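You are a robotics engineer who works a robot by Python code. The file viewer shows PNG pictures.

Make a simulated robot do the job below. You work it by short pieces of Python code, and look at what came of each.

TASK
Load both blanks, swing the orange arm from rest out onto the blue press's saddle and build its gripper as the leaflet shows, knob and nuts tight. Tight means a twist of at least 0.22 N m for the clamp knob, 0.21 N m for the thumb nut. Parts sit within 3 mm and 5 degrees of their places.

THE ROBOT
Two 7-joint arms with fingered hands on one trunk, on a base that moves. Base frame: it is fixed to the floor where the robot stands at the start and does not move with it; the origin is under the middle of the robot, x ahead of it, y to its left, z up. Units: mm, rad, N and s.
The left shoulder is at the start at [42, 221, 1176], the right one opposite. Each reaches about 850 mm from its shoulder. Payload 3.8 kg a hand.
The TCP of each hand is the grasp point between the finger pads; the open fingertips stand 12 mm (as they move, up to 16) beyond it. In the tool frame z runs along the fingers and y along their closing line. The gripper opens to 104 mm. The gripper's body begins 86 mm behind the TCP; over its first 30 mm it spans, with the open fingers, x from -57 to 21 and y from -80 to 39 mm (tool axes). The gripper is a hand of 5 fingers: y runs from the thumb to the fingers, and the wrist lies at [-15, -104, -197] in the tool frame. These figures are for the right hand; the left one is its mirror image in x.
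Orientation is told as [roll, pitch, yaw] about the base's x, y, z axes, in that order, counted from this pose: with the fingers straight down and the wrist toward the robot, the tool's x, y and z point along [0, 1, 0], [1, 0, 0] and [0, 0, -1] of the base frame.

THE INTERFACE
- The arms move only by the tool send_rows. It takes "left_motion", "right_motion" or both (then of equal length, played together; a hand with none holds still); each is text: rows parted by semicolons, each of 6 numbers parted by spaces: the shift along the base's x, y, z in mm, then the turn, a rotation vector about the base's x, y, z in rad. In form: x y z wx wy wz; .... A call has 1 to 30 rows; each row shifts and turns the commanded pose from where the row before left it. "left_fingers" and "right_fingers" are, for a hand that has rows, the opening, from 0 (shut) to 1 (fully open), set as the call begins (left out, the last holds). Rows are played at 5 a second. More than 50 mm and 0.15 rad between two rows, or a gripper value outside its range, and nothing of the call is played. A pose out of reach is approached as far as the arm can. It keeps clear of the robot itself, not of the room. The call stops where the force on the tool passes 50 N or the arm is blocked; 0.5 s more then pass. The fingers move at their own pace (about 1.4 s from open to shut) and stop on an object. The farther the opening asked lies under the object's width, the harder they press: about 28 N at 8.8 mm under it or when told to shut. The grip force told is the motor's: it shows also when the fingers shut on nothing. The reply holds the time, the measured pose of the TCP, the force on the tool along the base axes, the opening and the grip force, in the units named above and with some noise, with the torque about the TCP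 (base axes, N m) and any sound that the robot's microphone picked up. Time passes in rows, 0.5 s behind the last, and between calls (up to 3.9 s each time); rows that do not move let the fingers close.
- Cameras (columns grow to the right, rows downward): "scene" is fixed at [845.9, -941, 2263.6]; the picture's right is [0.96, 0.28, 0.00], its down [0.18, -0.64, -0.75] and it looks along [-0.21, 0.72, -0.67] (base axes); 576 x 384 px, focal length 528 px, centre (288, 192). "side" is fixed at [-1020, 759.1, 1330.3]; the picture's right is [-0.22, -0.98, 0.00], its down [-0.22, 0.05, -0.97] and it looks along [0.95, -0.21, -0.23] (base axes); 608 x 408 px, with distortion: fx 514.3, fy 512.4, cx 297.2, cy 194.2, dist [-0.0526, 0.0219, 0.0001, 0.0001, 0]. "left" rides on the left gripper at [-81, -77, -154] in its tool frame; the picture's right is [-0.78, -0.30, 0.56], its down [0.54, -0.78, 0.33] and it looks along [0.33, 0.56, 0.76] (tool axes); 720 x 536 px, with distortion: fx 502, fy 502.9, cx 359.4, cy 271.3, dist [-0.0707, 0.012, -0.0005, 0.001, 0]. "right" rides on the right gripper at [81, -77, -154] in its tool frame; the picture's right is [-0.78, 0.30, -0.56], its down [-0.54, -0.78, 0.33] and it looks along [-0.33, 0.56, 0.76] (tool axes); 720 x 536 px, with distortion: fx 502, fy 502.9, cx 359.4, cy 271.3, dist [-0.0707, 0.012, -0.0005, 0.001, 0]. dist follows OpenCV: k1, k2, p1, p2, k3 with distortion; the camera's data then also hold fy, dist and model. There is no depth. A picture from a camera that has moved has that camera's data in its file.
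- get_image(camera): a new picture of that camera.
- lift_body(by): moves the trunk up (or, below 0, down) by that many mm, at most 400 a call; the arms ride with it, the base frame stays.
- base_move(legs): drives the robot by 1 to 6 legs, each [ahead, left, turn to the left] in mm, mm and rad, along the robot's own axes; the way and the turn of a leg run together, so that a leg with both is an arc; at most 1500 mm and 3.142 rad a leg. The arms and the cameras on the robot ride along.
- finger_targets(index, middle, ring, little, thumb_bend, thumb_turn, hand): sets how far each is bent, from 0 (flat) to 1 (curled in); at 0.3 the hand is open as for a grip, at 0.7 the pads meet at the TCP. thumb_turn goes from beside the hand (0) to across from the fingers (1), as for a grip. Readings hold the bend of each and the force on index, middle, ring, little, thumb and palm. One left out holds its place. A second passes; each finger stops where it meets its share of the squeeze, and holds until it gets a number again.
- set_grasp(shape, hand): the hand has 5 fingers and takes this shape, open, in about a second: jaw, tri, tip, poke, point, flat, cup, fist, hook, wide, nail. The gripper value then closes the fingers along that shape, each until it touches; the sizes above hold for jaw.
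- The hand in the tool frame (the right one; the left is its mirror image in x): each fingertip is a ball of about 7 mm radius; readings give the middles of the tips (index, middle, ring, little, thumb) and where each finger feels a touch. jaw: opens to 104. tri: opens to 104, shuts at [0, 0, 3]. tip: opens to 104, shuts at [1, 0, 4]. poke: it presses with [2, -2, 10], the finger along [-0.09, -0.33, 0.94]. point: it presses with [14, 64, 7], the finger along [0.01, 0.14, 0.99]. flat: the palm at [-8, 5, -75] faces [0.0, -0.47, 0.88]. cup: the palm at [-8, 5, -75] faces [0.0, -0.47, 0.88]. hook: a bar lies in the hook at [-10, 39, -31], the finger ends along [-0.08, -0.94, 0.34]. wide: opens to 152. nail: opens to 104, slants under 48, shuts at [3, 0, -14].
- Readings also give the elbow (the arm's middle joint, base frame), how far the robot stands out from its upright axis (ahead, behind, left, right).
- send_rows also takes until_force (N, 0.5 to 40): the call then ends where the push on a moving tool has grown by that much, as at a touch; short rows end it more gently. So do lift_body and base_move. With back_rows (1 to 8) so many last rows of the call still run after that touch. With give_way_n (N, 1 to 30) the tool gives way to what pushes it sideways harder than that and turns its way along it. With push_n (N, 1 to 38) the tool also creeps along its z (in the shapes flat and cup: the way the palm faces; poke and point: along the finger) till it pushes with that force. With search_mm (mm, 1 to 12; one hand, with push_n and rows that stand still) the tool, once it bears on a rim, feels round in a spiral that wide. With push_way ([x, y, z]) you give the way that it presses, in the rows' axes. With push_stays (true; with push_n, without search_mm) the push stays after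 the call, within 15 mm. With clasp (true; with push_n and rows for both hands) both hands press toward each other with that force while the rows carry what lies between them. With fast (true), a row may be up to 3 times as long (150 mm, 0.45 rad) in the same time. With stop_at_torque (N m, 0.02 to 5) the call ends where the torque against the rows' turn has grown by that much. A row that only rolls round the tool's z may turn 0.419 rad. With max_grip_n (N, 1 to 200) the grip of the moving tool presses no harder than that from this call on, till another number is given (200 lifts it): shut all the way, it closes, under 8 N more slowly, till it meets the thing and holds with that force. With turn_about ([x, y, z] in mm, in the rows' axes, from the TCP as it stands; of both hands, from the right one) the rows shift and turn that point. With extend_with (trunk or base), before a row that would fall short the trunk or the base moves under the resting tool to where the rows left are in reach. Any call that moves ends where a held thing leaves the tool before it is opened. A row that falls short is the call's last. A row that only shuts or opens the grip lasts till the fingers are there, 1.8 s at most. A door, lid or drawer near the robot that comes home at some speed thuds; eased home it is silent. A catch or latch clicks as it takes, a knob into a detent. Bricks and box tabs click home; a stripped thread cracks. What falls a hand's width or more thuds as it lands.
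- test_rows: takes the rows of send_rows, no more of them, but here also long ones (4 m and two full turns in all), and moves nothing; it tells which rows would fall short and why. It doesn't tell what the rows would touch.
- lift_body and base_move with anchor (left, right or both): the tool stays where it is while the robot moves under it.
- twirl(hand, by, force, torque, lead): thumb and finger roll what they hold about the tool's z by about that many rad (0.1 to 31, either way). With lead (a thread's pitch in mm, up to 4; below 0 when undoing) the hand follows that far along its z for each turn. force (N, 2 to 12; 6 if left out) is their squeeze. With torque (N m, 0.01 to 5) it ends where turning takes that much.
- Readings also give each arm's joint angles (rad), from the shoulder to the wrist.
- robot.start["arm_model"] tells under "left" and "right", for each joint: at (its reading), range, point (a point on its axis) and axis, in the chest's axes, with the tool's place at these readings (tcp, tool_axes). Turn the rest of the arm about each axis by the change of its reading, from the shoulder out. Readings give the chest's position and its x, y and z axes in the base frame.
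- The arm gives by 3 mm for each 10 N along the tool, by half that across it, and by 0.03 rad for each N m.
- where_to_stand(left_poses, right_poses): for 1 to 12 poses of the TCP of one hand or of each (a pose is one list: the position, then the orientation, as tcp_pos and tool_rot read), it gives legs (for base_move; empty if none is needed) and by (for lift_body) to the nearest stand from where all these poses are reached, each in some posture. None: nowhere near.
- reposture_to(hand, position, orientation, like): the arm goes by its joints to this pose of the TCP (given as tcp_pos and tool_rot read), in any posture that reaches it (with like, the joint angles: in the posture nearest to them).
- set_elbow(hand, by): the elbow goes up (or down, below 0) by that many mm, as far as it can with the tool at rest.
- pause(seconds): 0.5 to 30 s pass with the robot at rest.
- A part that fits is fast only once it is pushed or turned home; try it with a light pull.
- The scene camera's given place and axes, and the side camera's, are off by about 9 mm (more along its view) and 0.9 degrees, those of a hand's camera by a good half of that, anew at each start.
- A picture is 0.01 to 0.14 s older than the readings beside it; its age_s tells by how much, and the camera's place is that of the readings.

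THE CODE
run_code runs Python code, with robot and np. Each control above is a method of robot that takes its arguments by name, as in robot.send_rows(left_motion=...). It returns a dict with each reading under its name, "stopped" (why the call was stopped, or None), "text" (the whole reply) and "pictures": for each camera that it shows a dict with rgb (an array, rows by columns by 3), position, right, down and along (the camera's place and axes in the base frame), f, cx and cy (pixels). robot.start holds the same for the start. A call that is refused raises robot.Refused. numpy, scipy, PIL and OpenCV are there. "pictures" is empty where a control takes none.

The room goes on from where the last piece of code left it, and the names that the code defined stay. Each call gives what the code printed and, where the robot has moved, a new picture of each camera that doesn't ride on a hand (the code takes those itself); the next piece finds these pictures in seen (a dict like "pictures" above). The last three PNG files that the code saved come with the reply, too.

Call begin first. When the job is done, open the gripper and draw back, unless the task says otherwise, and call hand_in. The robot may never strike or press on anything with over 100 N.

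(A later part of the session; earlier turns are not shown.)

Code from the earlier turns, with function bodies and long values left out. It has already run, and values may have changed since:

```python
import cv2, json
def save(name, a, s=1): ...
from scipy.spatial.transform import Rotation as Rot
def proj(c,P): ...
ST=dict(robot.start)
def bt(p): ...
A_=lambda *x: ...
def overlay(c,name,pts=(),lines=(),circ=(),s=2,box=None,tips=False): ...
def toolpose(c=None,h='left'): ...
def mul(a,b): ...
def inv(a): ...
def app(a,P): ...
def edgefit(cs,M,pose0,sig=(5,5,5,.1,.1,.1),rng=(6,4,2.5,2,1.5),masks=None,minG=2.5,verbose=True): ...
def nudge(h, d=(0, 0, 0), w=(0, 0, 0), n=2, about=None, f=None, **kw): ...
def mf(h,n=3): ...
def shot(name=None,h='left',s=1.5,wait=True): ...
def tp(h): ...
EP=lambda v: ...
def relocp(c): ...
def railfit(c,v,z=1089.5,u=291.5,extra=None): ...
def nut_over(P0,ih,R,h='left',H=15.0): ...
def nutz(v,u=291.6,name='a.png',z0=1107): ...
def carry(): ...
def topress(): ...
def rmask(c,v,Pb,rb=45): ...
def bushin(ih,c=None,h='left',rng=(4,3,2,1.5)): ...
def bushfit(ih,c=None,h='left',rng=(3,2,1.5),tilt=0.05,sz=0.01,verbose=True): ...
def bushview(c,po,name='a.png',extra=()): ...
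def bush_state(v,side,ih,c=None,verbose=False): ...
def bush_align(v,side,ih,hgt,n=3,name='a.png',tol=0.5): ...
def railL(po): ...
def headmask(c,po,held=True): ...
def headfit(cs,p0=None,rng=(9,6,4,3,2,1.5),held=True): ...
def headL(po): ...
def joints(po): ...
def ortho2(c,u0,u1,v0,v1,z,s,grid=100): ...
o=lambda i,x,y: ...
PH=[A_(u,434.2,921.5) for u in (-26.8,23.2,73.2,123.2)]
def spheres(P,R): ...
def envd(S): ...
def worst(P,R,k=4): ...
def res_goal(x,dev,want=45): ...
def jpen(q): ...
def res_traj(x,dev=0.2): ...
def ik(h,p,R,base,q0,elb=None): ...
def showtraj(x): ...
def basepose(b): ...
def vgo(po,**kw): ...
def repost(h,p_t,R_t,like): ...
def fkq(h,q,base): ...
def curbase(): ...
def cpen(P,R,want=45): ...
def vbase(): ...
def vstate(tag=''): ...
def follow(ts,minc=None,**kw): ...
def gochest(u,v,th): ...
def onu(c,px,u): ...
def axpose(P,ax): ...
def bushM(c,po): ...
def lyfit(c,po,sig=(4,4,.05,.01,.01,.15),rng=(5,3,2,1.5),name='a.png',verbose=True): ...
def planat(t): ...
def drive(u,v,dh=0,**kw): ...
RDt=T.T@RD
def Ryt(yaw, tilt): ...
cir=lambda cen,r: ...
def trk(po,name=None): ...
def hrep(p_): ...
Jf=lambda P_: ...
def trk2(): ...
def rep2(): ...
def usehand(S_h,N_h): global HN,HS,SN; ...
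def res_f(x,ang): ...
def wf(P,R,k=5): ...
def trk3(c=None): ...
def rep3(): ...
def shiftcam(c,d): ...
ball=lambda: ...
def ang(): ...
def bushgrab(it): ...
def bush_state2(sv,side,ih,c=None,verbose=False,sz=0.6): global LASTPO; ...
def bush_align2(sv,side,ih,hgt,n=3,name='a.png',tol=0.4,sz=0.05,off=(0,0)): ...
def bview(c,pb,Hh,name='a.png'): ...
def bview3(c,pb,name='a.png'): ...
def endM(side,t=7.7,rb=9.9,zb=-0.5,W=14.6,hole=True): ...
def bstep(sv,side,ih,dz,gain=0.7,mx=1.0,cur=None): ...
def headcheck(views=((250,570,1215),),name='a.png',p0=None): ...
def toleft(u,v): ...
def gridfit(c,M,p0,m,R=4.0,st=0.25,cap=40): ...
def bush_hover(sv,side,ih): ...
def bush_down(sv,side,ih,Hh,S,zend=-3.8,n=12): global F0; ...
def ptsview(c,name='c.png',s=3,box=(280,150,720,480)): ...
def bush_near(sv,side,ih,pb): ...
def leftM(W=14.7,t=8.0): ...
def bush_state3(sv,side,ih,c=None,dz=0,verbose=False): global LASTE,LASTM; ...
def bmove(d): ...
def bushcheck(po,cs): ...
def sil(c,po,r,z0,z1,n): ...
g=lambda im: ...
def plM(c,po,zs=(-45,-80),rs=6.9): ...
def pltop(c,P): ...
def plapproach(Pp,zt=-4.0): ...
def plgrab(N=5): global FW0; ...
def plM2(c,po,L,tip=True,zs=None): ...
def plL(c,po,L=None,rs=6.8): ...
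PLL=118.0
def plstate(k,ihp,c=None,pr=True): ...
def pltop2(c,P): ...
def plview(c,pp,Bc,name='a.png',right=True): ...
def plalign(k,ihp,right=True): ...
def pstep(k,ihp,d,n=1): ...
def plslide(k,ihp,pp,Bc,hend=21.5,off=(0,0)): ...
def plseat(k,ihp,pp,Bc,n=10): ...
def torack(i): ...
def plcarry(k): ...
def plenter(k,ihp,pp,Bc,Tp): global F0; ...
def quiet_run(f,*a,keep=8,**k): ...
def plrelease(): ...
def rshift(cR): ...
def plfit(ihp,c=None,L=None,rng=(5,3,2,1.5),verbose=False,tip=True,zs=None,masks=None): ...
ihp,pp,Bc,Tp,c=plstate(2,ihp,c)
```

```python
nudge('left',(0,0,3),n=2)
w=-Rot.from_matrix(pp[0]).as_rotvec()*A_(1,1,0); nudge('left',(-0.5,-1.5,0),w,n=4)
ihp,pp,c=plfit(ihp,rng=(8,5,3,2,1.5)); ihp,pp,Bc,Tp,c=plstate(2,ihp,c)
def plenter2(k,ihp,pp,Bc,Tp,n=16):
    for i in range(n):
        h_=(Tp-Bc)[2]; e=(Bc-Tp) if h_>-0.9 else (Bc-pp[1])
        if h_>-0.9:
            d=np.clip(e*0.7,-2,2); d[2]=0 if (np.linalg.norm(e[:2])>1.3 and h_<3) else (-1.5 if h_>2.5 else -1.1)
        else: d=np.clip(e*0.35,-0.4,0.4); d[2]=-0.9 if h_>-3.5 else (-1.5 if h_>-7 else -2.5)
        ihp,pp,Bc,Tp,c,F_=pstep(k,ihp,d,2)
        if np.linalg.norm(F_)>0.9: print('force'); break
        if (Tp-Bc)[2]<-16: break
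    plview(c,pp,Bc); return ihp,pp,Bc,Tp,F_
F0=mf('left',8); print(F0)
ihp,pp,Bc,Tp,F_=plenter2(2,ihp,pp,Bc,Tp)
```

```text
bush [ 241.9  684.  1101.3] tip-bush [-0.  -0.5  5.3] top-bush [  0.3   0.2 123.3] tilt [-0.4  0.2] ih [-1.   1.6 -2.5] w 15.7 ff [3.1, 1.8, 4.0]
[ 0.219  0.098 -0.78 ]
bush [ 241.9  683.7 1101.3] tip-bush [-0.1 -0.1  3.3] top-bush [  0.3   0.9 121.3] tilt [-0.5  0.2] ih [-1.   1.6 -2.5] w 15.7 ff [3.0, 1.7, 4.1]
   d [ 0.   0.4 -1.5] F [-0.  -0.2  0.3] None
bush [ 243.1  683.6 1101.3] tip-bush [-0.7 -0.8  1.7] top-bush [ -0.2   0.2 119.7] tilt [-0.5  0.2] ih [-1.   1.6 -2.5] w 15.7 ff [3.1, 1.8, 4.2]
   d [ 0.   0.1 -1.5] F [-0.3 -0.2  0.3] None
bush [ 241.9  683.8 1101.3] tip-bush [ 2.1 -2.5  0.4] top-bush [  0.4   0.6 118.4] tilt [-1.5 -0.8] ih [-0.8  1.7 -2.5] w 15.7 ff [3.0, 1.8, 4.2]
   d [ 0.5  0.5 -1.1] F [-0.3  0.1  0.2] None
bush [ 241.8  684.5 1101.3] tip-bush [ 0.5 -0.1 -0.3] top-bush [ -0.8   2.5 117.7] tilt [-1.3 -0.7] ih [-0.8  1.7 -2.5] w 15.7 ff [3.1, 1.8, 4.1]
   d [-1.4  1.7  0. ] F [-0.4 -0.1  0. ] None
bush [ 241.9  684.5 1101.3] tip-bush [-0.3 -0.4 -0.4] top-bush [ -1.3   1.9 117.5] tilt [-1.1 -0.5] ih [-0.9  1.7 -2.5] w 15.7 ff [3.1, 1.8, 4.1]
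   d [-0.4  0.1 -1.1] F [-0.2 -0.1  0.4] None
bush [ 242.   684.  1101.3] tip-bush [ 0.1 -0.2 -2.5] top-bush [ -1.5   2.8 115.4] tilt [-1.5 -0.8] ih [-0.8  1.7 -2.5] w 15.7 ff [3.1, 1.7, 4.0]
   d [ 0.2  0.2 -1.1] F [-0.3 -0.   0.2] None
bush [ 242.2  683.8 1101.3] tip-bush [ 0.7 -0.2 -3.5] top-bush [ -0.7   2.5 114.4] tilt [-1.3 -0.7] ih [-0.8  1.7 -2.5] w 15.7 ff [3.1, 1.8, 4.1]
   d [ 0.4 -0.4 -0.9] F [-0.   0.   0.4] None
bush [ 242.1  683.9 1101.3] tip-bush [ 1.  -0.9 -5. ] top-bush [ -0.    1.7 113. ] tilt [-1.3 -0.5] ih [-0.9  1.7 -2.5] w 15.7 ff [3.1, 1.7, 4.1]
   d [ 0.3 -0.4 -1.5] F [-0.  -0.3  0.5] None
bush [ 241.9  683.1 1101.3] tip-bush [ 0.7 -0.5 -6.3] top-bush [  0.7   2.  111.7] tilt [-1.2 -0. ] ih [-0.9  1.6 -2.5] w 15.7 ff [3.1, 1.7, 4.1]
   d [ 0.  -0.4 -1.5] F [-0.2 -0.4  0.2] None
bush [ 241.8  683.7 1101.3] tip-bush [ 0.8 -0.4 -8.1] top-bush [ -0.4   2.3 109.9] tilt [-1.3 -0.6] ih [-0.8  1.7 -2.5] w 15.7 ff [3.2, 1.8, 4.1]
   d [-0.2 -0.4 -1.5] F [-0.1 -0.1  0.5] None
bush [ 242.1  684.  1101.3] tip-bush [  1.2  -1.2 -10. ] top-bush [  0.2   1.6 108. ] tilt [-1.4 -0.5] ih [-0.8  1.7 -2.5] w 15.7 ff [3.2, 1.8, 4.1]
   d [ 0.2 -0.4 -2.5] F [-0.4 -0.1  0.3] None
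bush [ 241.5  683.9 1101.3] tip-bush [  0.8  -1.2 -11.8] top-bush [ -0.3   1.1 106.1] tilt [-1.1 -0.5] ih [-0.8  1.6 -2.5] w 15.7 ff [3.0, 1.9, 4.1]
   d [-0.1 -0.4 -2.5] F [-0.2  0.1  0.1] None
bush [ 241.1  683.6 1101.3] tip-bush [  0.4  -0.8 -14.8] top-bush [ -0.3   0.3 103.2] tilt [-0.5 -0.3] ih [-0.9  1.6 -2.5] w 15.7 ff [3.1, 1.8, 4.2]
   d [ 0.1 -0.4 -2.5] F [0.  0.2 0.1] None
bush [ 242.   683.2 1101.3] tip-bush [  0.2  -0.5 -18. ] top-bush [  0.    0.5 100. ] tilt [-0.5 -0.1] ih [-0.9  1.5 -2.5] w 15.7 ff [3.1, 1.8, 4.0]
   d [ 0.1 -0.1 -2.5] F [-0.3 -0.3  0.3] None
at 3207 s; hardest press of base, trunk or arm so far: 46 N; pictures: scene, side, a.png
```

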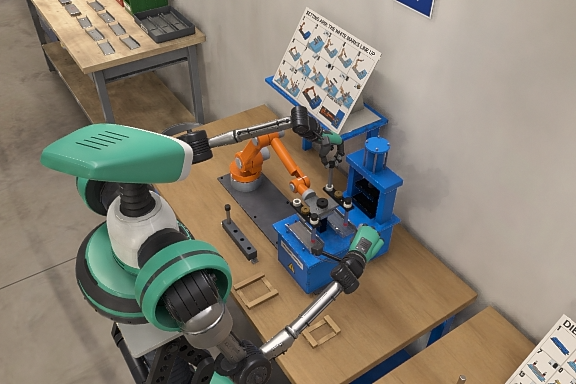

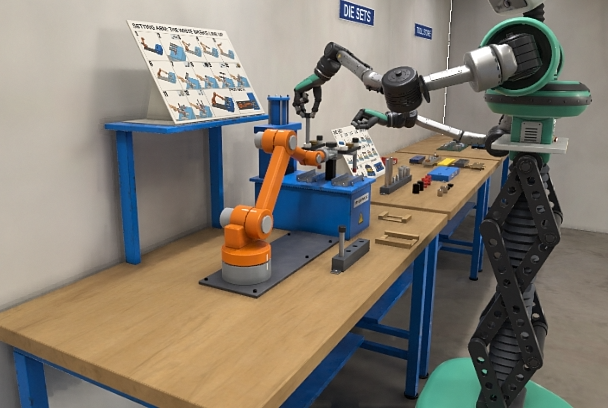

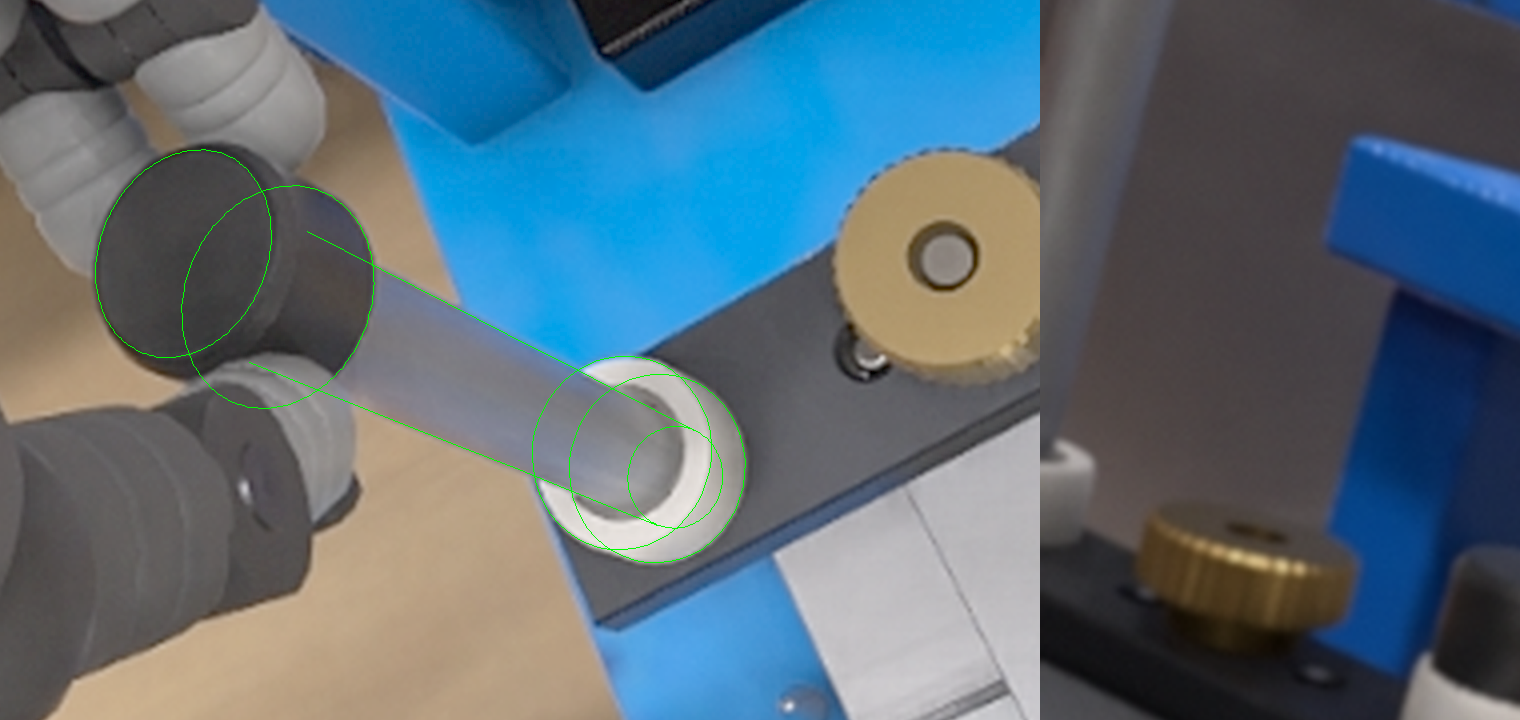

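```python
ihp,pp,Bc,c=quiet_run(plslide,2,ihp,pp,Bc,off=(0,-0.1),keep=4)
assert (pp[1]-Bc)[2]<23
ihp,pp,Bc,F_=plseat(2,ihp,pp,Bc); rshift(shot(None,'right',wait=False))
```

```text
forces  [-0.4  0.   0.1]  [ 0.  -0.2  0.1]  [-0.2 -0.2  0.1]  [-0.3 -0.2  0.2]  [-0.   0.2  0.4]  [-0.4 -0.2  0.3]  [-0.4 -0.1  0.2]  [-0.4 -0.1  0.2]  [-0.2 -0.2 -0.4]  [-0.6  0.1  0.1]  [-0.5  0.3  0.6]  [-0.6  0.3  0.7]  [-0.3  0.1  0.2]  [-0.5  0.4  0.2]  [-0.1  0.1  0. ]  [-0.3 -0.1  0.3]  [-0.1 -0.  -0.1]  [-0.7  0.2  0.3]  [-0.4  0.   0.2]  [-0.6  0.   0.3]  [-0.1 -0.   0.1]  [-0.2  0.3  0.3]  [-0.5 -0.2  0.4]  [-0.4  0.   0.1]  [-0.2 -0.3  0.2]
bush [ 241.   683.7 1101.3] tip-bush [  0.3  -2.9 -94.2] top-bush [ 0.2 -1.3 23.8] tilt [-0.8 -0.1] ih [-1.2  0.6 -2.5] w 14.7 ff [1.3, 1.6, 2.5]
   d [-0.1  0.3 -2.5] F [-0.4  0.   0.1] None
bush [ 241.7  683.9 1101.3] tip-bush [  0.6  -2.6 -96.4] top-bush [ 0.2 -1.  21.6] tilt [-0.8 -0.2] ih [-1.8  0.4 -2.5] w 14.9 ff [1.6, 1.6, 3.1]
   d [-0.1  0.4 -2.3] F [-0.2 -0.3  0.2] None
bush [ 241.7  683.3 1101.3] tip-bush [  0.3  -2.3 -97.2] top-bush [-0.1 -0.7 20.8] tilt [-0.8 -0.2] ih [-1.6  0.5 -2.5] w 14.9 ff [1.6, 1.5, 3.0]
   d [ 0.   0.  -0.7] F [-0.2 -0.6  0.3] None
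bush [ 241.4  683.3 1101.3] tip-bush [  0.2  -2.1 -98.1] top-bush [-0.2 -0.5 19.9] tilt [-0.8 -0.2] ih [-1.4  0.4 -2.5] w 14.9 ff [1.6, 1.6, 3.0]
   d [ 0.   0.  -0.7] F [-0.3 -0.2  0.2] None
bush [ 241.9  683.8 1101.3] tip-bush [  0.4  -2.4 -99.1] top-bush [ 0.  -0.7 18.9] tilt [-0.8 -0.1] ih [-1.2  0.3 -2.5] w 13.2 ff [1.6, 1.9, 2.9]
   d [ 0.   0.  -0.7] F [-0.3 -0.3  0.9] None
plunger/bush 0.996 [-0.43 -0.49]
nut 0.972 [-0.53 -0.26]
press 0.997 [ 0.15 -0.01]
at 3252 s; hardest press of base, trunk or arm so far: 46 N; pictures: scene, side, a.png
```

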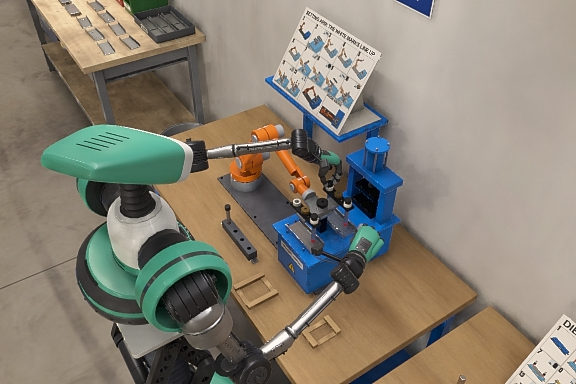

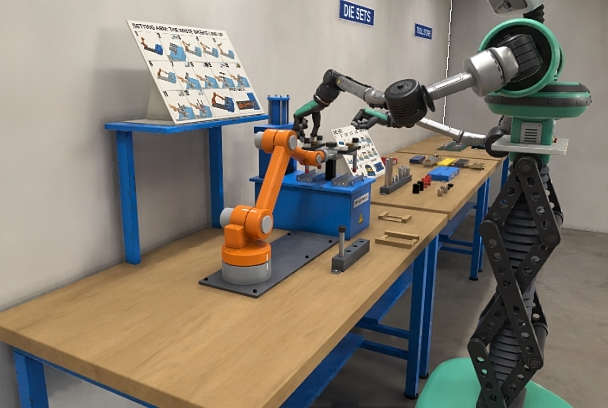

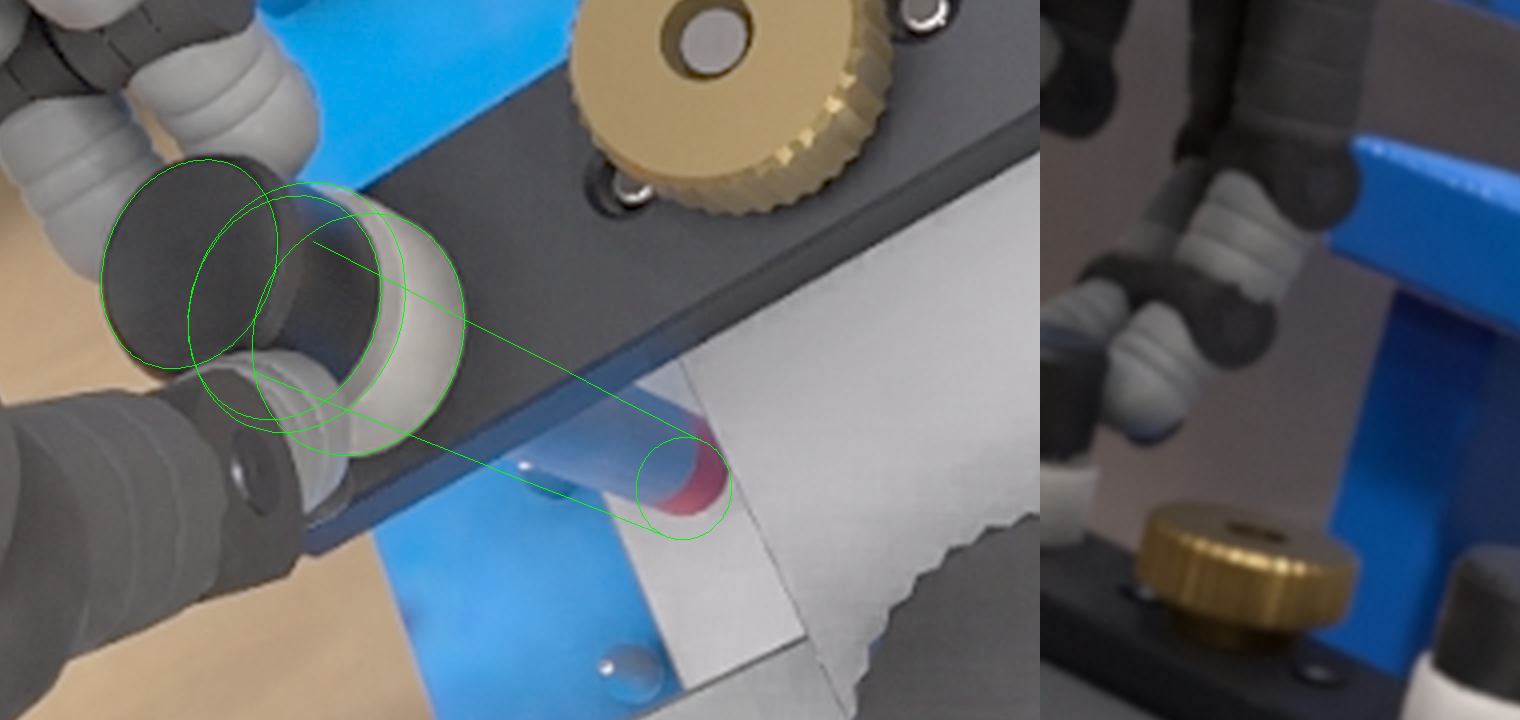

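```python
F_=mf('left',8)-F0; print(F_.round(2))
for i in range(4):
    if F_[2]>0.85 or (pp[1]-Bc)[2]<16.5: break
    ihp,pp,Bc,Tp,c,F_=pstep(2,ihp,(0,0,-0.6))
plrelease(); cR=shot(None,'right'); rshift(cR); save('a.png',overlay(cR,None,s=3.5,box=(0,150,300,470)))
```

```text
[-0.25 -0.26  0.21]
bush [ 241.9  683.2 1101.3] tip-bush [   0.5   -2.4 -100.4] top-bush [-0.1 -0.6 17.6] tilt [-0.8 -0.3] ih [-1.4  0.2 -2.5] w 13.2 ff [1.7, 2.0, 2.7]
   d [ 0.   0.  -0.6] F [-0.1 -0.3  0.2] None
bush [ 241.   683.8 1101.3] tip-bush [   0.2   -2.8 -100.5] top-bush [-0.1 -1.3 17.5] tilt [-0.8 -0.2] ih [-1.4  0.2 -2.5] w 13.2 ff [1.8, 1.9, 2.7]
   d [ 0.   0.  -0.6] F [-0.  -0.2  0.2] None
bush [ 241.   683.8 1101.3] tip-bush [   0.3   -2.8 -100.5] top-bush [-0.  -1.3 17.5] tilt [-0.8 -0.2] ih [-1.4  0.2 -2.5] w 13.2 ff [1.7, 1.9, 2.7]
   d [ 0.   0.  -0.6] F [-0.4  0.5  0.1] None
bush [ 241.1  684.1 1101.3] tip-bush [   0.1   -2.5 -100.8] top-bush [-0.1 -0.9 17.2] tilt [-0.8 -0.1] ih [-1.2  0.3 -2.5] w 13.3 ff [1.7, 2.0, 2.9]
   d [ 0.   0.  -0.6] F [-0.1 -0.3  1.1] None
left p [ 240.9  683.3 1115.5] F [-0.   0.5  0.3] M [-0.   -0.01 -0.02] w 32.0 g 0.1 ff [0.0, 0.0, 0.0, 0.0, 0.1, 0.0] stop None
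left p [ 239.3  683.3 1200.1] F [0.1 0.8 0.3] M [0.01 0.02 0.01] w 32.0 g 0.1 ff [0.0, 0.0, 0.0, 0.0, 0.0, 0.0] stop None
plunger/bush 0.996 [-0.3  -0.66]
nut 0.959 [-0.43 -0.41]
press 0.999 [0.02 0.08]
at 3264 s; hardest press of base, trunk or arm so far: 46 N; pictures: scene, side, a.png
```

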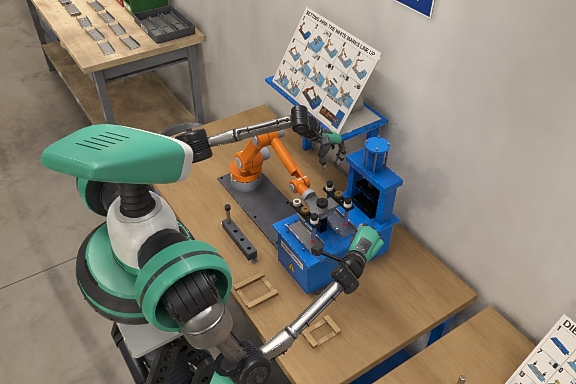

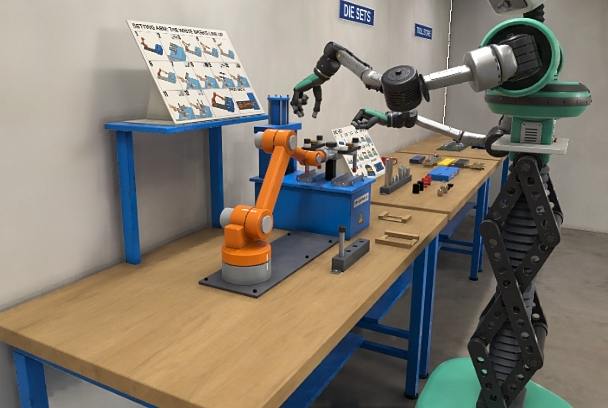

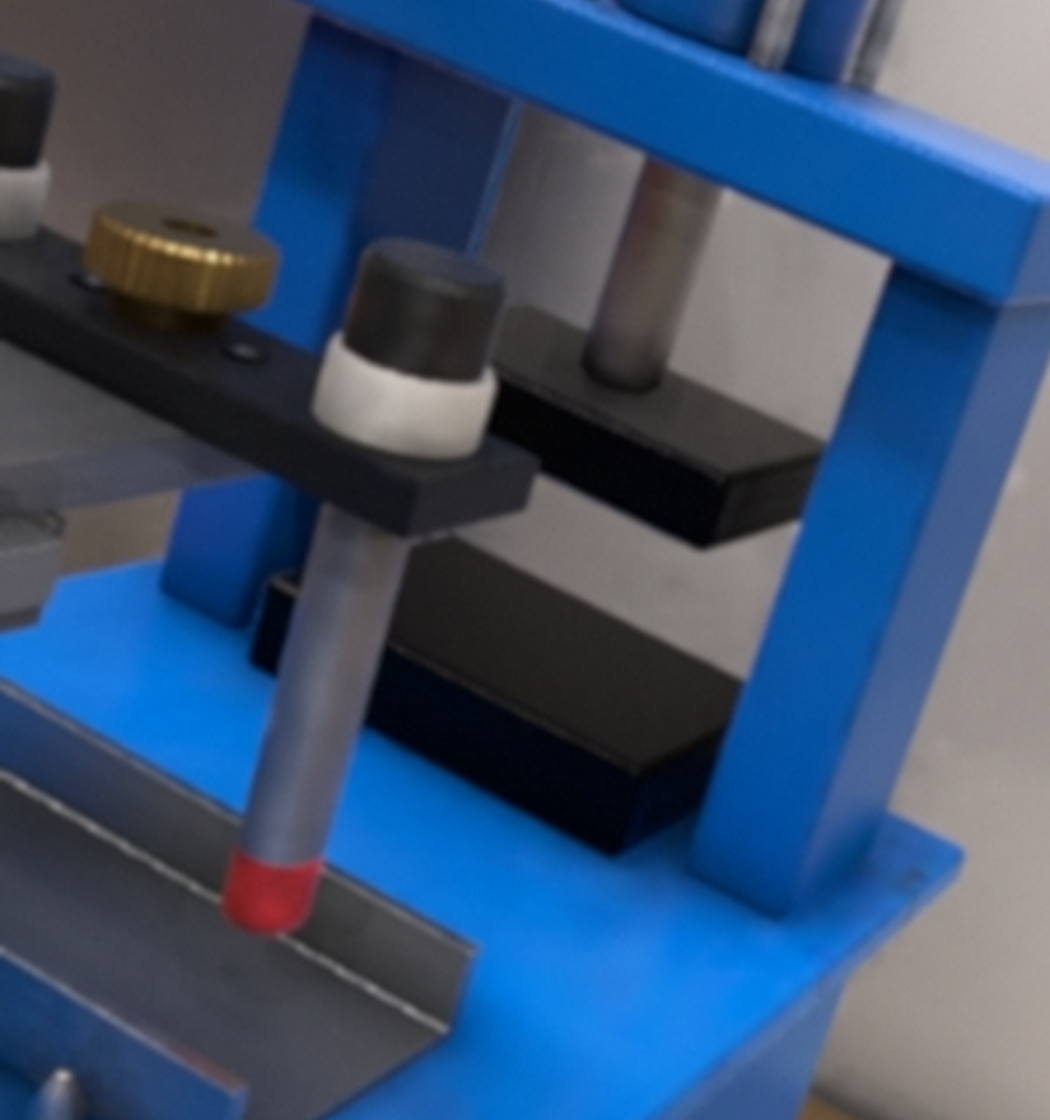

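```python
torack(0)
Pp,it=plapproach(A_(PH[0][0]-0.7,434.5,922.0),zt=-3.2)
```

```text
left at [-27.8 434.3 975.8] err 1.3 0.003 clear (132, 'wrist-orange2') elb [-142.   74. 1352.] q [0.417, 1.55, -1.031, 1.95, 0.689, -0.503, 0.934]
[-27.2 434.  922. ] [ -1.4   0.2 -22.6]
left p [-29.4 433.8 918.1] F [-0.6 -0.9  0.7] M [-0.02  0.01  0.01] w 44.2 g 0.1 ff [0.0, 0.1, 0.0, 0.0, 0.1, 0.0] stop None
[-27.6 433.8 922. ] in tool [-1.2 -0.2 -4. ]
[-28.6 435.  922. ] in tool [-0.2  0.5 -2.8]
at 3282 s; hardest press of base, trunk or arm so far: 46 N; pictures: scene, side, a.png
```

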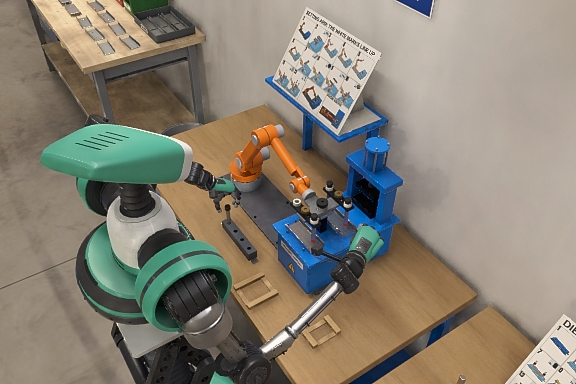

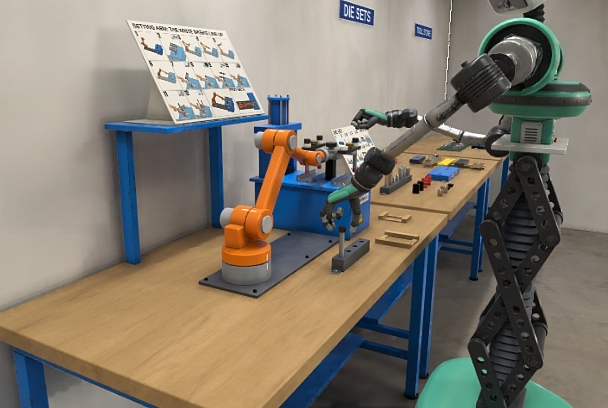

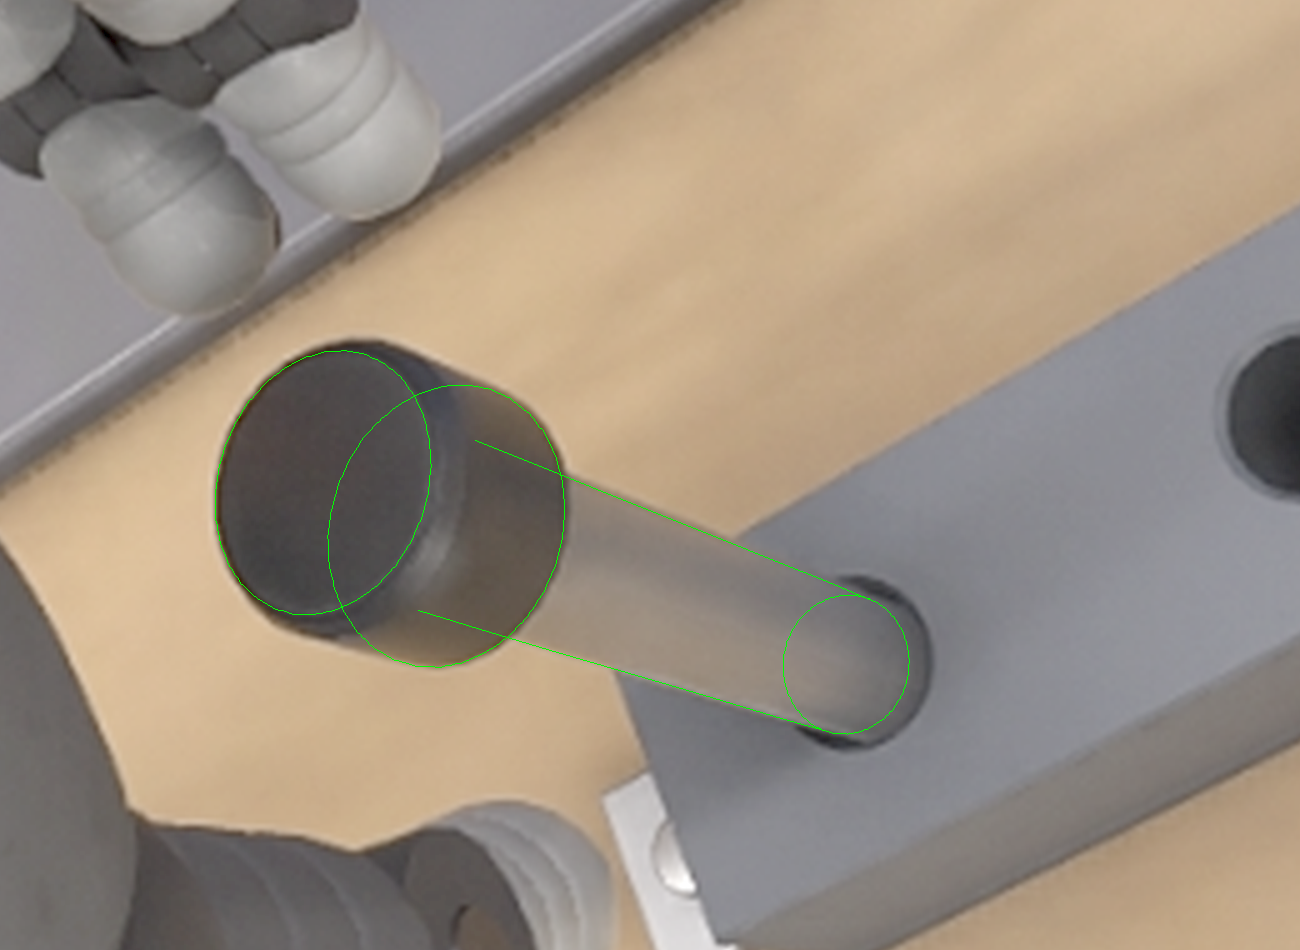

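```python
plgrab()
c=shot(); ihp=(RDt.T,A_(0.1,1.2,it[2])); ihp,pp,c=plfit(ihp,c,rng=(8,5,3,2,1.5),verbose=True); print(ihp[1].round(1))
assert min(ST['left_finger forces'][i] for i in (0,1,4))>0.8
plcarry(3)
ihp,pp,c=plfit(ihp,rng=(8,5,3,2,1.5),verbose=True)
ihp,pp,Bc,Tp=plalign(3,ihp,right=False)
```

```text
left p [-29.  434.5 919.4] F [-1.  -0.1 -0.4] M [0.   0.   0.01] w 14.6 g 5.8 ff [3.1, 2.3, 0.0, 0.0, 4.6, 0.0] stop None
[[-8.9, 13.9, 3.6], [8.9, 12.7, 3.0], [26.5, -5.5, -63.0], [36.7, -5.6, -68.5], [0.9, -16.7, 2.8]] [[-5.7, 8.9, 3.7], [6.5, 8.3, 4.1], None, None, [0.4, -10.9, 3.5]]
[-28.7 434.1 924.8] [ 0.4  0.3 -0.5] [3.4, 2.0, 0.0, 0.0, 4.9, 0.0] 14.4 None
[-29.2 433.8 934.7] [ 0.3 -0.  -0.3] [3.3, 2.5, 0.0, 0.1, 5.1, 0.0] 12.1 None
[-28.7 432.6 943.7] [ 0.4 -0.1 -0.2] [3.5, 2.5, 0.1, 0.0, 4.9, 0.0] 11.7 None
[-27.3 434.2 953.7] [ 0.1  0.3 -0.4] [3.4, 2.6, 0.1, 0.0, 5.3, 0.0] 12.2 None
[-28.5 433.6 964.9] [ 0.4  0.1 -0.4] [3.2, 2.8, 0.0, 0.0, 5.7, 0.0] 14.2 None
fit pos [-28.8  434.12 968.25] rpy(deg) [-0.1  -0.78  0.  ] n 107 / 232 med 0.28
[ 0.8  1.1 -2.8]
left at [ 246.3  552.4 1241.8] err 0.8 0.006 clear (225, 'elbow-orange2') elb [  -9.  278. 1291.] q [1.143, 0.649, -0.869, 1.878, 0.798, -1.684, 0.874]
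fit pos [ 244.97  553.73 1243.61] rpy(deg) [-1.06  0.24  0.01] n 111 / 232 med 0.32
bush [ 243.9  553.  1101.6] tip-bush [ 0.7 -1.3 24.1] top-bush [  1.2   0.8 142.1] tilt [-1.   0.2] ih [ 0.6  0.8 -2.8] w 13.5 ff [3.7, 2.9, 5.1]
bush [ 244.3  552.3 1101.6] tip-bush [ 0.  1. 25.] top-bush [  0.5   1.  143. ] tilt [0.  0.2] ih [ 0.6  0.8 -2.8] w 13.5 ff [3.8, 2.8, 5.1]
bush [ 245.   551.9 1101.6] tip-bush [ 0.1  0.9 11.6] top-bush [  0.6   0.8 129.6] tilt [0.1 0.2] ih [ 0.6  0.8 -2.8] w 13.5 ff [3.8, 2.8, 5.1]
bush [ 244.5  552.8 1101.6] tip-bush [1.  0.4 7.1] top-bush [  1.7  -0.1 125.1] tilt [0.2 0.3] ih [ 0.6  0.8 -2.8] w 13.5 ff [3.8, 2.8, 5.2]
bush [ 244.5  552.6 1101.6] tip-bush [-0.4 -0.1  5.5] top-bush [  0.2  -0.5 123.5] tilt [0.2 0.3] ih [ 0.5  0.8 -2.8] w 13.5 ff [3.8, 2.8, 5.1]
at 3311 s; hardest press of base, trunk or arm so far: 46 N; pictures: scene, side, a.png
```

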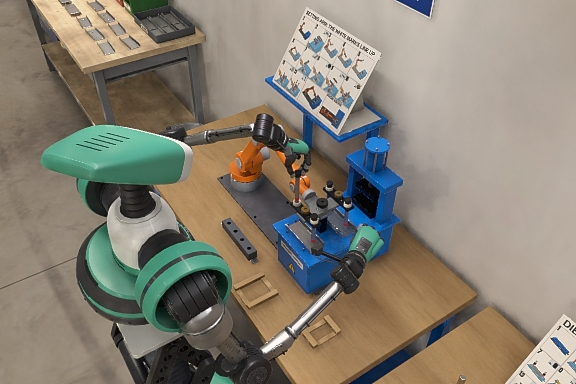

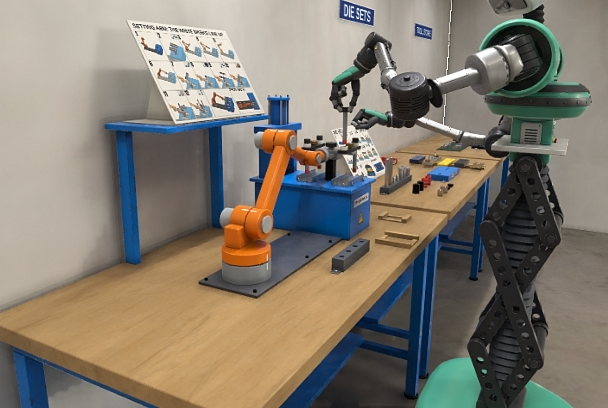

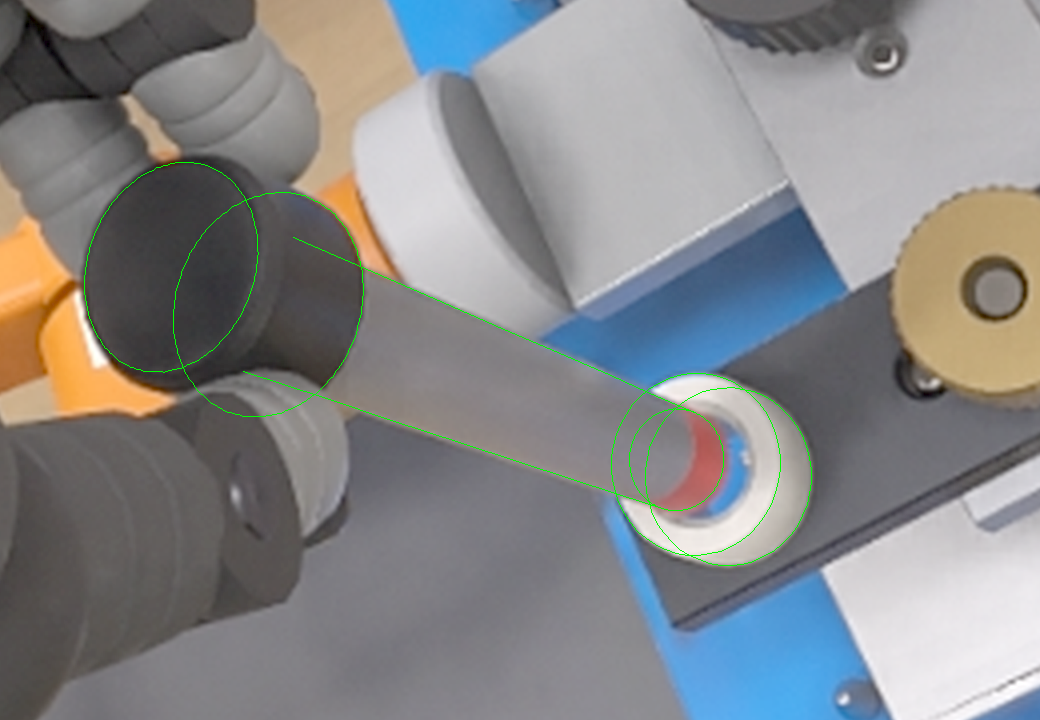

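```python
F0=mf('left',8); print(F0)
ihp,pp,Bc,Tp,F_=plenter2(3,ihp,pp,Bc,Tp,n=18)
```

```text
[ 0.06 -0.16 -0.77]
bush [ 244.2  552.5 1101.6] tip-bush [-0.5  0.3  4. ] top-bush [  0.2   0.1 122. ] tilt [0.1 0.3] ih [ 0.5  0.8 -2.8] w 13.5 ff [3.7, 2.8, 5.1]
   d [ 0.3  0.1 -1.5] F [-0.1  0.6  0.5] None
bush [ 243.8  551.9 1101.6] tip-bush [0.8 0.1 1.8] top-bush [  1.2  -0.3 119.8] tilt [0.2 0.2] ih [ 0.6  0.8 -2.8] w 13.5 ff [3.8, 2.8, 5.1]
   d [ 0.4 -0.2 -1.5] F [-0.3 -0.1  0.1] None
bush [ 244.6  552.1 1101.6] tip-bush [ 2.7 -2.9  0.6] top-bush [  0.5  -0.3 118.5] tilt [-1.3 -1.1] ih [ 0.8  1.1 -2.8] w 13.5 ff [3.8, 2.9, 5.2]
   d [-0.5 -0.1 -1.1] F [-0.4  0.2  0.2] None
bush [ 244.7  552.3 1101.6] tip-bush [ 2.  -2.7  1.2] top-bush [ -1.1   1.2 119.1] tilt [-1.9 -1.5] ih [ 0.8  1.2 -2.8] w 13.5 ff [3.8, 2.9, 5.1]
   d [-1.9  2.   0. ] F [-0.2  0.4  0.2] None
bush [ 244.2  552.6 1101.6] tip-bush [-0.5 -0.   1. ] top-bush [ -3.3   3.2 118.9] tilt [-1.6 -1.4] ih [ 0.8  1.1 -2.8] w 13.5 ff [3.8, 2.8, 5.1]
   d [-1.4  1.9  0. ] F [-0.2  0.1  0.1] None
bush [ 244.6  552.6 1101.6] tip-bush [ 0.1  0.1 -0.1] top-bush [ -2.5   2.9 117.8] tilt [-1.4 -1.3] ih [ 0.8  1.  -2.8] w 13.5 ff [3.8, 2.8, 5.2]
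   d [ 0.3  0.  -1.1] F [-0.2  0.2  0.1] None
bush [ 244.8  552.2 1101.6] tip-bush [-0.2 -0.4 -1.7] top-bush [ -3.1   2.9 116.2] tilt [-1.6 -1.4] ih [ 0.8  1.2 -2.8] w 13.5 ff [3.8, 2.8, 5.0]
   d [-0.1 -0.1 -1.1] F [0.1 0.3 0.4] None
bush [ 244.7  552.4 1101.6] tip-bush [-0.1 -1.  -2.8] top-bush [ -2.9   2.1 115.2] tilt [-1.5 -1.3] ih [ 0.8  1.1 -2.8] w 13.5 ff [3.8, 2.7, 5.1]
   d [ 0.4 -0.4 -0.9] F [0.1 0.4 0.4] None
bush [ 244.6  552.6 1101.6] tip-bush [ 0.9 -1.3 -3.6] top-bush [ -2.1   2.1 114.3] tilt [-1.6 -1.5] ih [ 0.8  1.1 -2.8] w 13.5 ff [3.8, 2.8, 5.1]
   d [ 0.4 -0.4 -0.9] F [ 0.  -0.3 -0. ] None
bush [ 243.8  552.6 1101.6] tip-bush [ 1.6 -1.8 -5.2] top-bush [ -1.3   1.3 112.7] tilt [-1.5 -1.4] ih [ 0.9  1.  -2.8] w 13.5 ff [3.8, 2.7, 5.1]
   d [ 0.4 -0.4 -1.5] F [0.1 0.5 0.6] None
bush [ 244.5  551.6 1101.6] tip-bush [ 1.7 -1.9 -7.4] top-bush [ -1.1   1.2 110.5] tilt [-1.5 -1.4] ih [ 0.8  1.1 -2.8] w 13.5 ff [3.8, 2.9, 5.1]
   d [ 0.4 -0.4 -1.5] F [0.4 0.4 0.1] None
bush [ 244.3  552.2 1101.6] tip-bush [ 2.2 -1.8 -9.8] top-bush [ -1.1   1.4 108.1] tilt [-1.6 -1.6] ih [ 0.8  1.1 -2.8] w 13.5 ff [3.7, 2.7, 5.0]
   d [ 0.4 -0.4 -2.5] F [-0.   0.4  0. ] None
bush [ 244.9  551.9 1101.6] tip-bush [  2.   -1.9 -12.9] top-bush [ -0.1   0.9 105. ] tilt [-1.3 -1. ] ih [ 0.8  1.  -2.8] w 13.5 ff [3.9, 2.8, 5.1]
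   d [ 0.4 -0.4 -2.5] F [-0.1  0.7  0. ] None
bush [ 243.8  551.7 1101.6] tip-bush [  1.9  -2.4 -14.1] top-bush [  0.3   0.1 103.9] tilt [-1.2 -0.8] ih [ 0.7  1.  -2.8] w 13.5 ff [3.8, 2.7, 5.1]
   d [ 0.  -0.3 -2.5] F [0.  0.2 0.4] None
bush [ 244.2  551.9 1101.6] tip-bush [  1.7  -2.2 -16.5] top-bush [ -0.5   0.6 101.4] tilt [-1.4 -1.1] ih [ 0.8  1.  -2.8] w 13.5 ff [3.7, 2.8, 5.1]
   d [-0.1 -0.  -2.5] F [-0.1  0.1  0.2] None
at 3337 s; hardest press of base, trunk or arm so far: 46 N; pictures: scene, side, a.png
```

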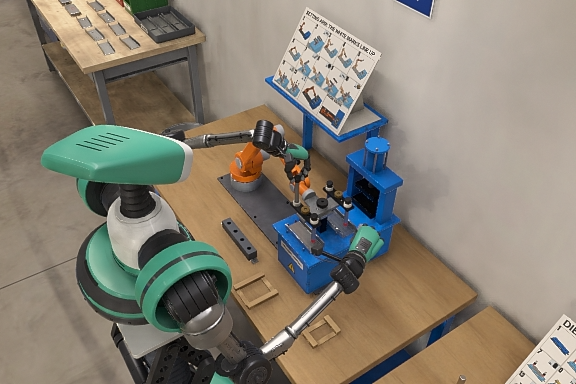

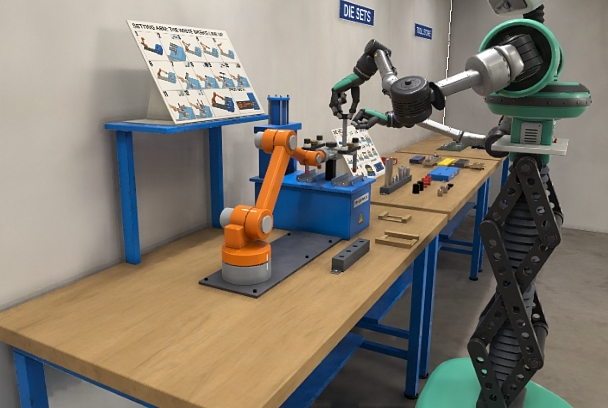

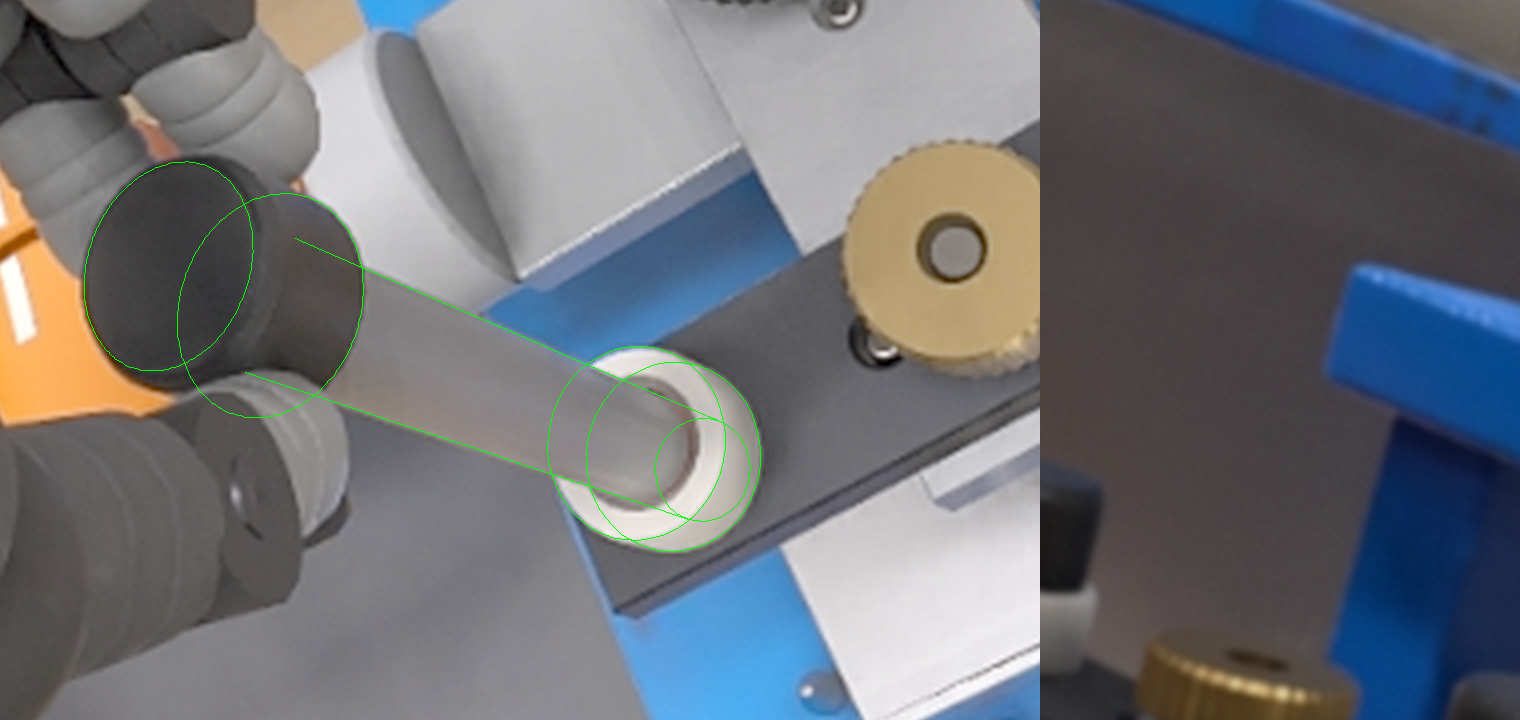

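```python
ihp,pp,Bc,c=quiet_run(plslide,3,ihp,pp,Bc,off=(0,-0.1),keep=4)
assert (pp[1]-Bc)[2]<23
ihp,pp,Bc,F_=plseat(3,ihp,pp,Bc); rshift(shot(None,'right',wait=False)); print((mf('left',8)-F0).round(2))
```

```text
forces  [-0.2  0.  -0. ]  [ 0.3  0.1 -0. ]  [-0.2  0.1  0.3]  [ 0.1  0.3 -0.2]  [-0.1  0.4  0.4]  [-0.1  0.1  0. ]  [-0.2  0.4  0.2]  [0.1 0.2 0.2]  [-0.7  0.2  0.1]  [-0.1  0.4  0.2]  [-0.2  0.1  0.3]  [0.3 0.3 0.4]  [-0.1  0.3  0.3]  [-0.2  0.8  0. ]  [-0.3  0.9  0.4]  [-0.5  0.3  0.5]  [-0.4  0.3 -0. ]  [-0.3  0.4  0.2]  [0.  0.6 0.5]  [-0.1  0.2  0.5]  [0.1 0.6 0.8]  [-0.2  0.5  0.5]  [-0.4  1.1  0.3]
   d [ 0.2  0.  -2.5] F [-0.2  0.5  0.5] None
bush [ 244.7  551.5 1101.6] tip-bush [  2.4  -2.5 -91.3] top-bush [ 0.3 -0.5 26.7] tilt [-1. -1.] ih [ 0.6  0.9 -2.8] w 13.5 ff [3.9, 3.2, 4.8]
   d [ 0.  -0.1 -2.5] F [-0.4  1.1  0.3] None
force
Traceback (most recent call last):
  File "code389", line 2, in <module>
    assert (pp[1]-Bc)[2]<23
           ^^^^^^^^^^^^^^^^
AssertionError
at 3374 s; hardest press of base, trunk or arm so far: 46 N; pictures: scene, side
```

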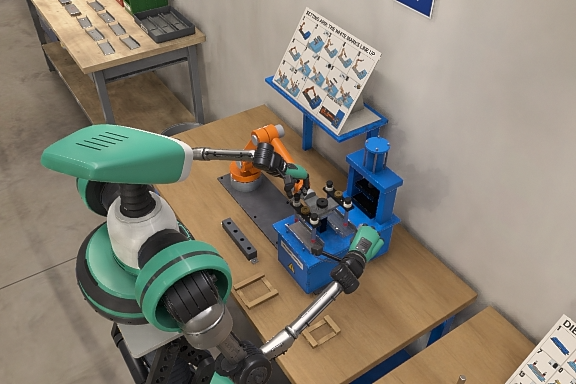

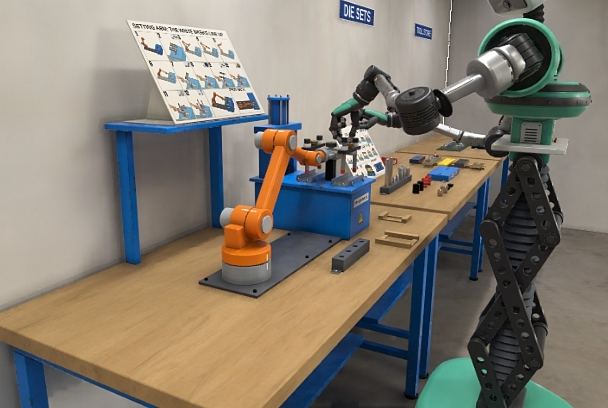

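```python
ihp,pp,Bc,Tp,c,F_=pstep(3,ihp,(-0.2,0.6,0))
ihp,pp,Bc,c=quiet_run(plslide,3,ihp,pp,Bc,off=(-0.1,0.3),keep=4)
assert (pp[1]-Bc)[2]<23
ihp,pp,Bc,F_=plseat(3,ihp,pp,Bc); rshift(shot(None,'right',wait=False)); print((mf('left',8)-F0).round(2))
```

```text
bush [ 244.7  551.5 1101.6] tip-bush [  2.3  -2.6 -91.3] top-bush [ 0.3 -0.5 26.7] tilt [-1. -1.] ih [ 0.6  0.8 -2.8] w 13.5 ff [3.9, 3.0, 4.9]
   d [-0.2  0.6  0. ] F [-0.5  0.8  0.1] None
forces  [-0.   0.1  0.2]  [-0.1  0.5  0.1]
bush [ 244.9  551.3 1101.6] tip-bush [  1.4  -1.4 -93.5] top-bush [-0.9  0.9 24.4] tilt [-1.1 -1.1] ih [ 0.6  0.8 -2.8] w 13.5 ff [3.8, 2.8, 5.1]
   d [-0.1  0.3 -2.5] F [-0.   0.1  0.2] None
bush [ 244.7  551.7 1101.6] tip-bush [  1.5  -1.8 -96.4] top-bush [-0.5  0.4 21.6] tilt [-1. -1.] ih [ 0.6  0.9 -2.8] w 13.5 ff [3.8, 2.8, 5.1]
   d [ 0.3 -0.2 -2.5] F [-0.1  0.5  0.1] None
bush [ 245.1  551.5 1101.6] tip-bush [  1.4  -1.6 -97. ] top-bush [-0.7  0.6 20.9] tilt [-1. -1.] ih [ 0.6  0.8 -2.8] w 13.5 ff [3.7, 2.7, 5.2]
   d [ 0.   0.  -0.7] F [-0.5  0.6 -0. ] None
bush [ 245.1  551.4 1101.6] tip-bush [  1.4  -1.5 -97. ] top-bush [-0.7  0.6 20.9] tilt [-1. -1.] ih [ 0.6  0.9 -2.8] w 13.5 ff [3.8, 2.7, 5.2]
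   d [ 0.   0.  -0.7] F [ 0.1 -0.   0.1] None
bush [ 245.   551.4 1101.6] tip-bush [  1.6  -1.4 -97.4] top-bush [-0.6  0.8 20.6] tilt [-1.1 -1.1] ih [ 0.6  0.9 -2.8] w 13.5 ff [3.8, 2.7, 5.3]
   d [ 0.   0.  -0.7] F [0.2 0.1 0.2] None
bush [ 245.   551.7 1101.6] tip-bush [  2.6  -2.1 -98.3] top-bush [ 0.6 -0.1 19.6] tilt [-1. -1.] ih [-1.2  0.2 -2.8] w 11.4 ff [2.7, 2.5, 4.0]
   d [ 0.   0.  -0.7] F [-0.2  0.5  0.3] None
bush [ 244.8  552.6 1101.6] tip-bush [  3.1  -2.2 -98.8] top-bush [ 1.1 -0.2 19.2] tilt [-1. -1.] ih [-1.   0.3 -2.8] w 11.3 ff [2.8, 2.3, 4.0]
   d [ 0.   0.  -0.7] F [-0.8  0.8  0.8] None
plunger/bush 0.996 [-0.69 -1.02]
nut 0.978 [-0.92 -0.68]
press 0.994 [ 0.22 -0.09]
[-0.51  0.69  0.47]
at 3388 s; hardest press of base, trunk or arm so far: 46 N; pictures: scene, side, a.png
```

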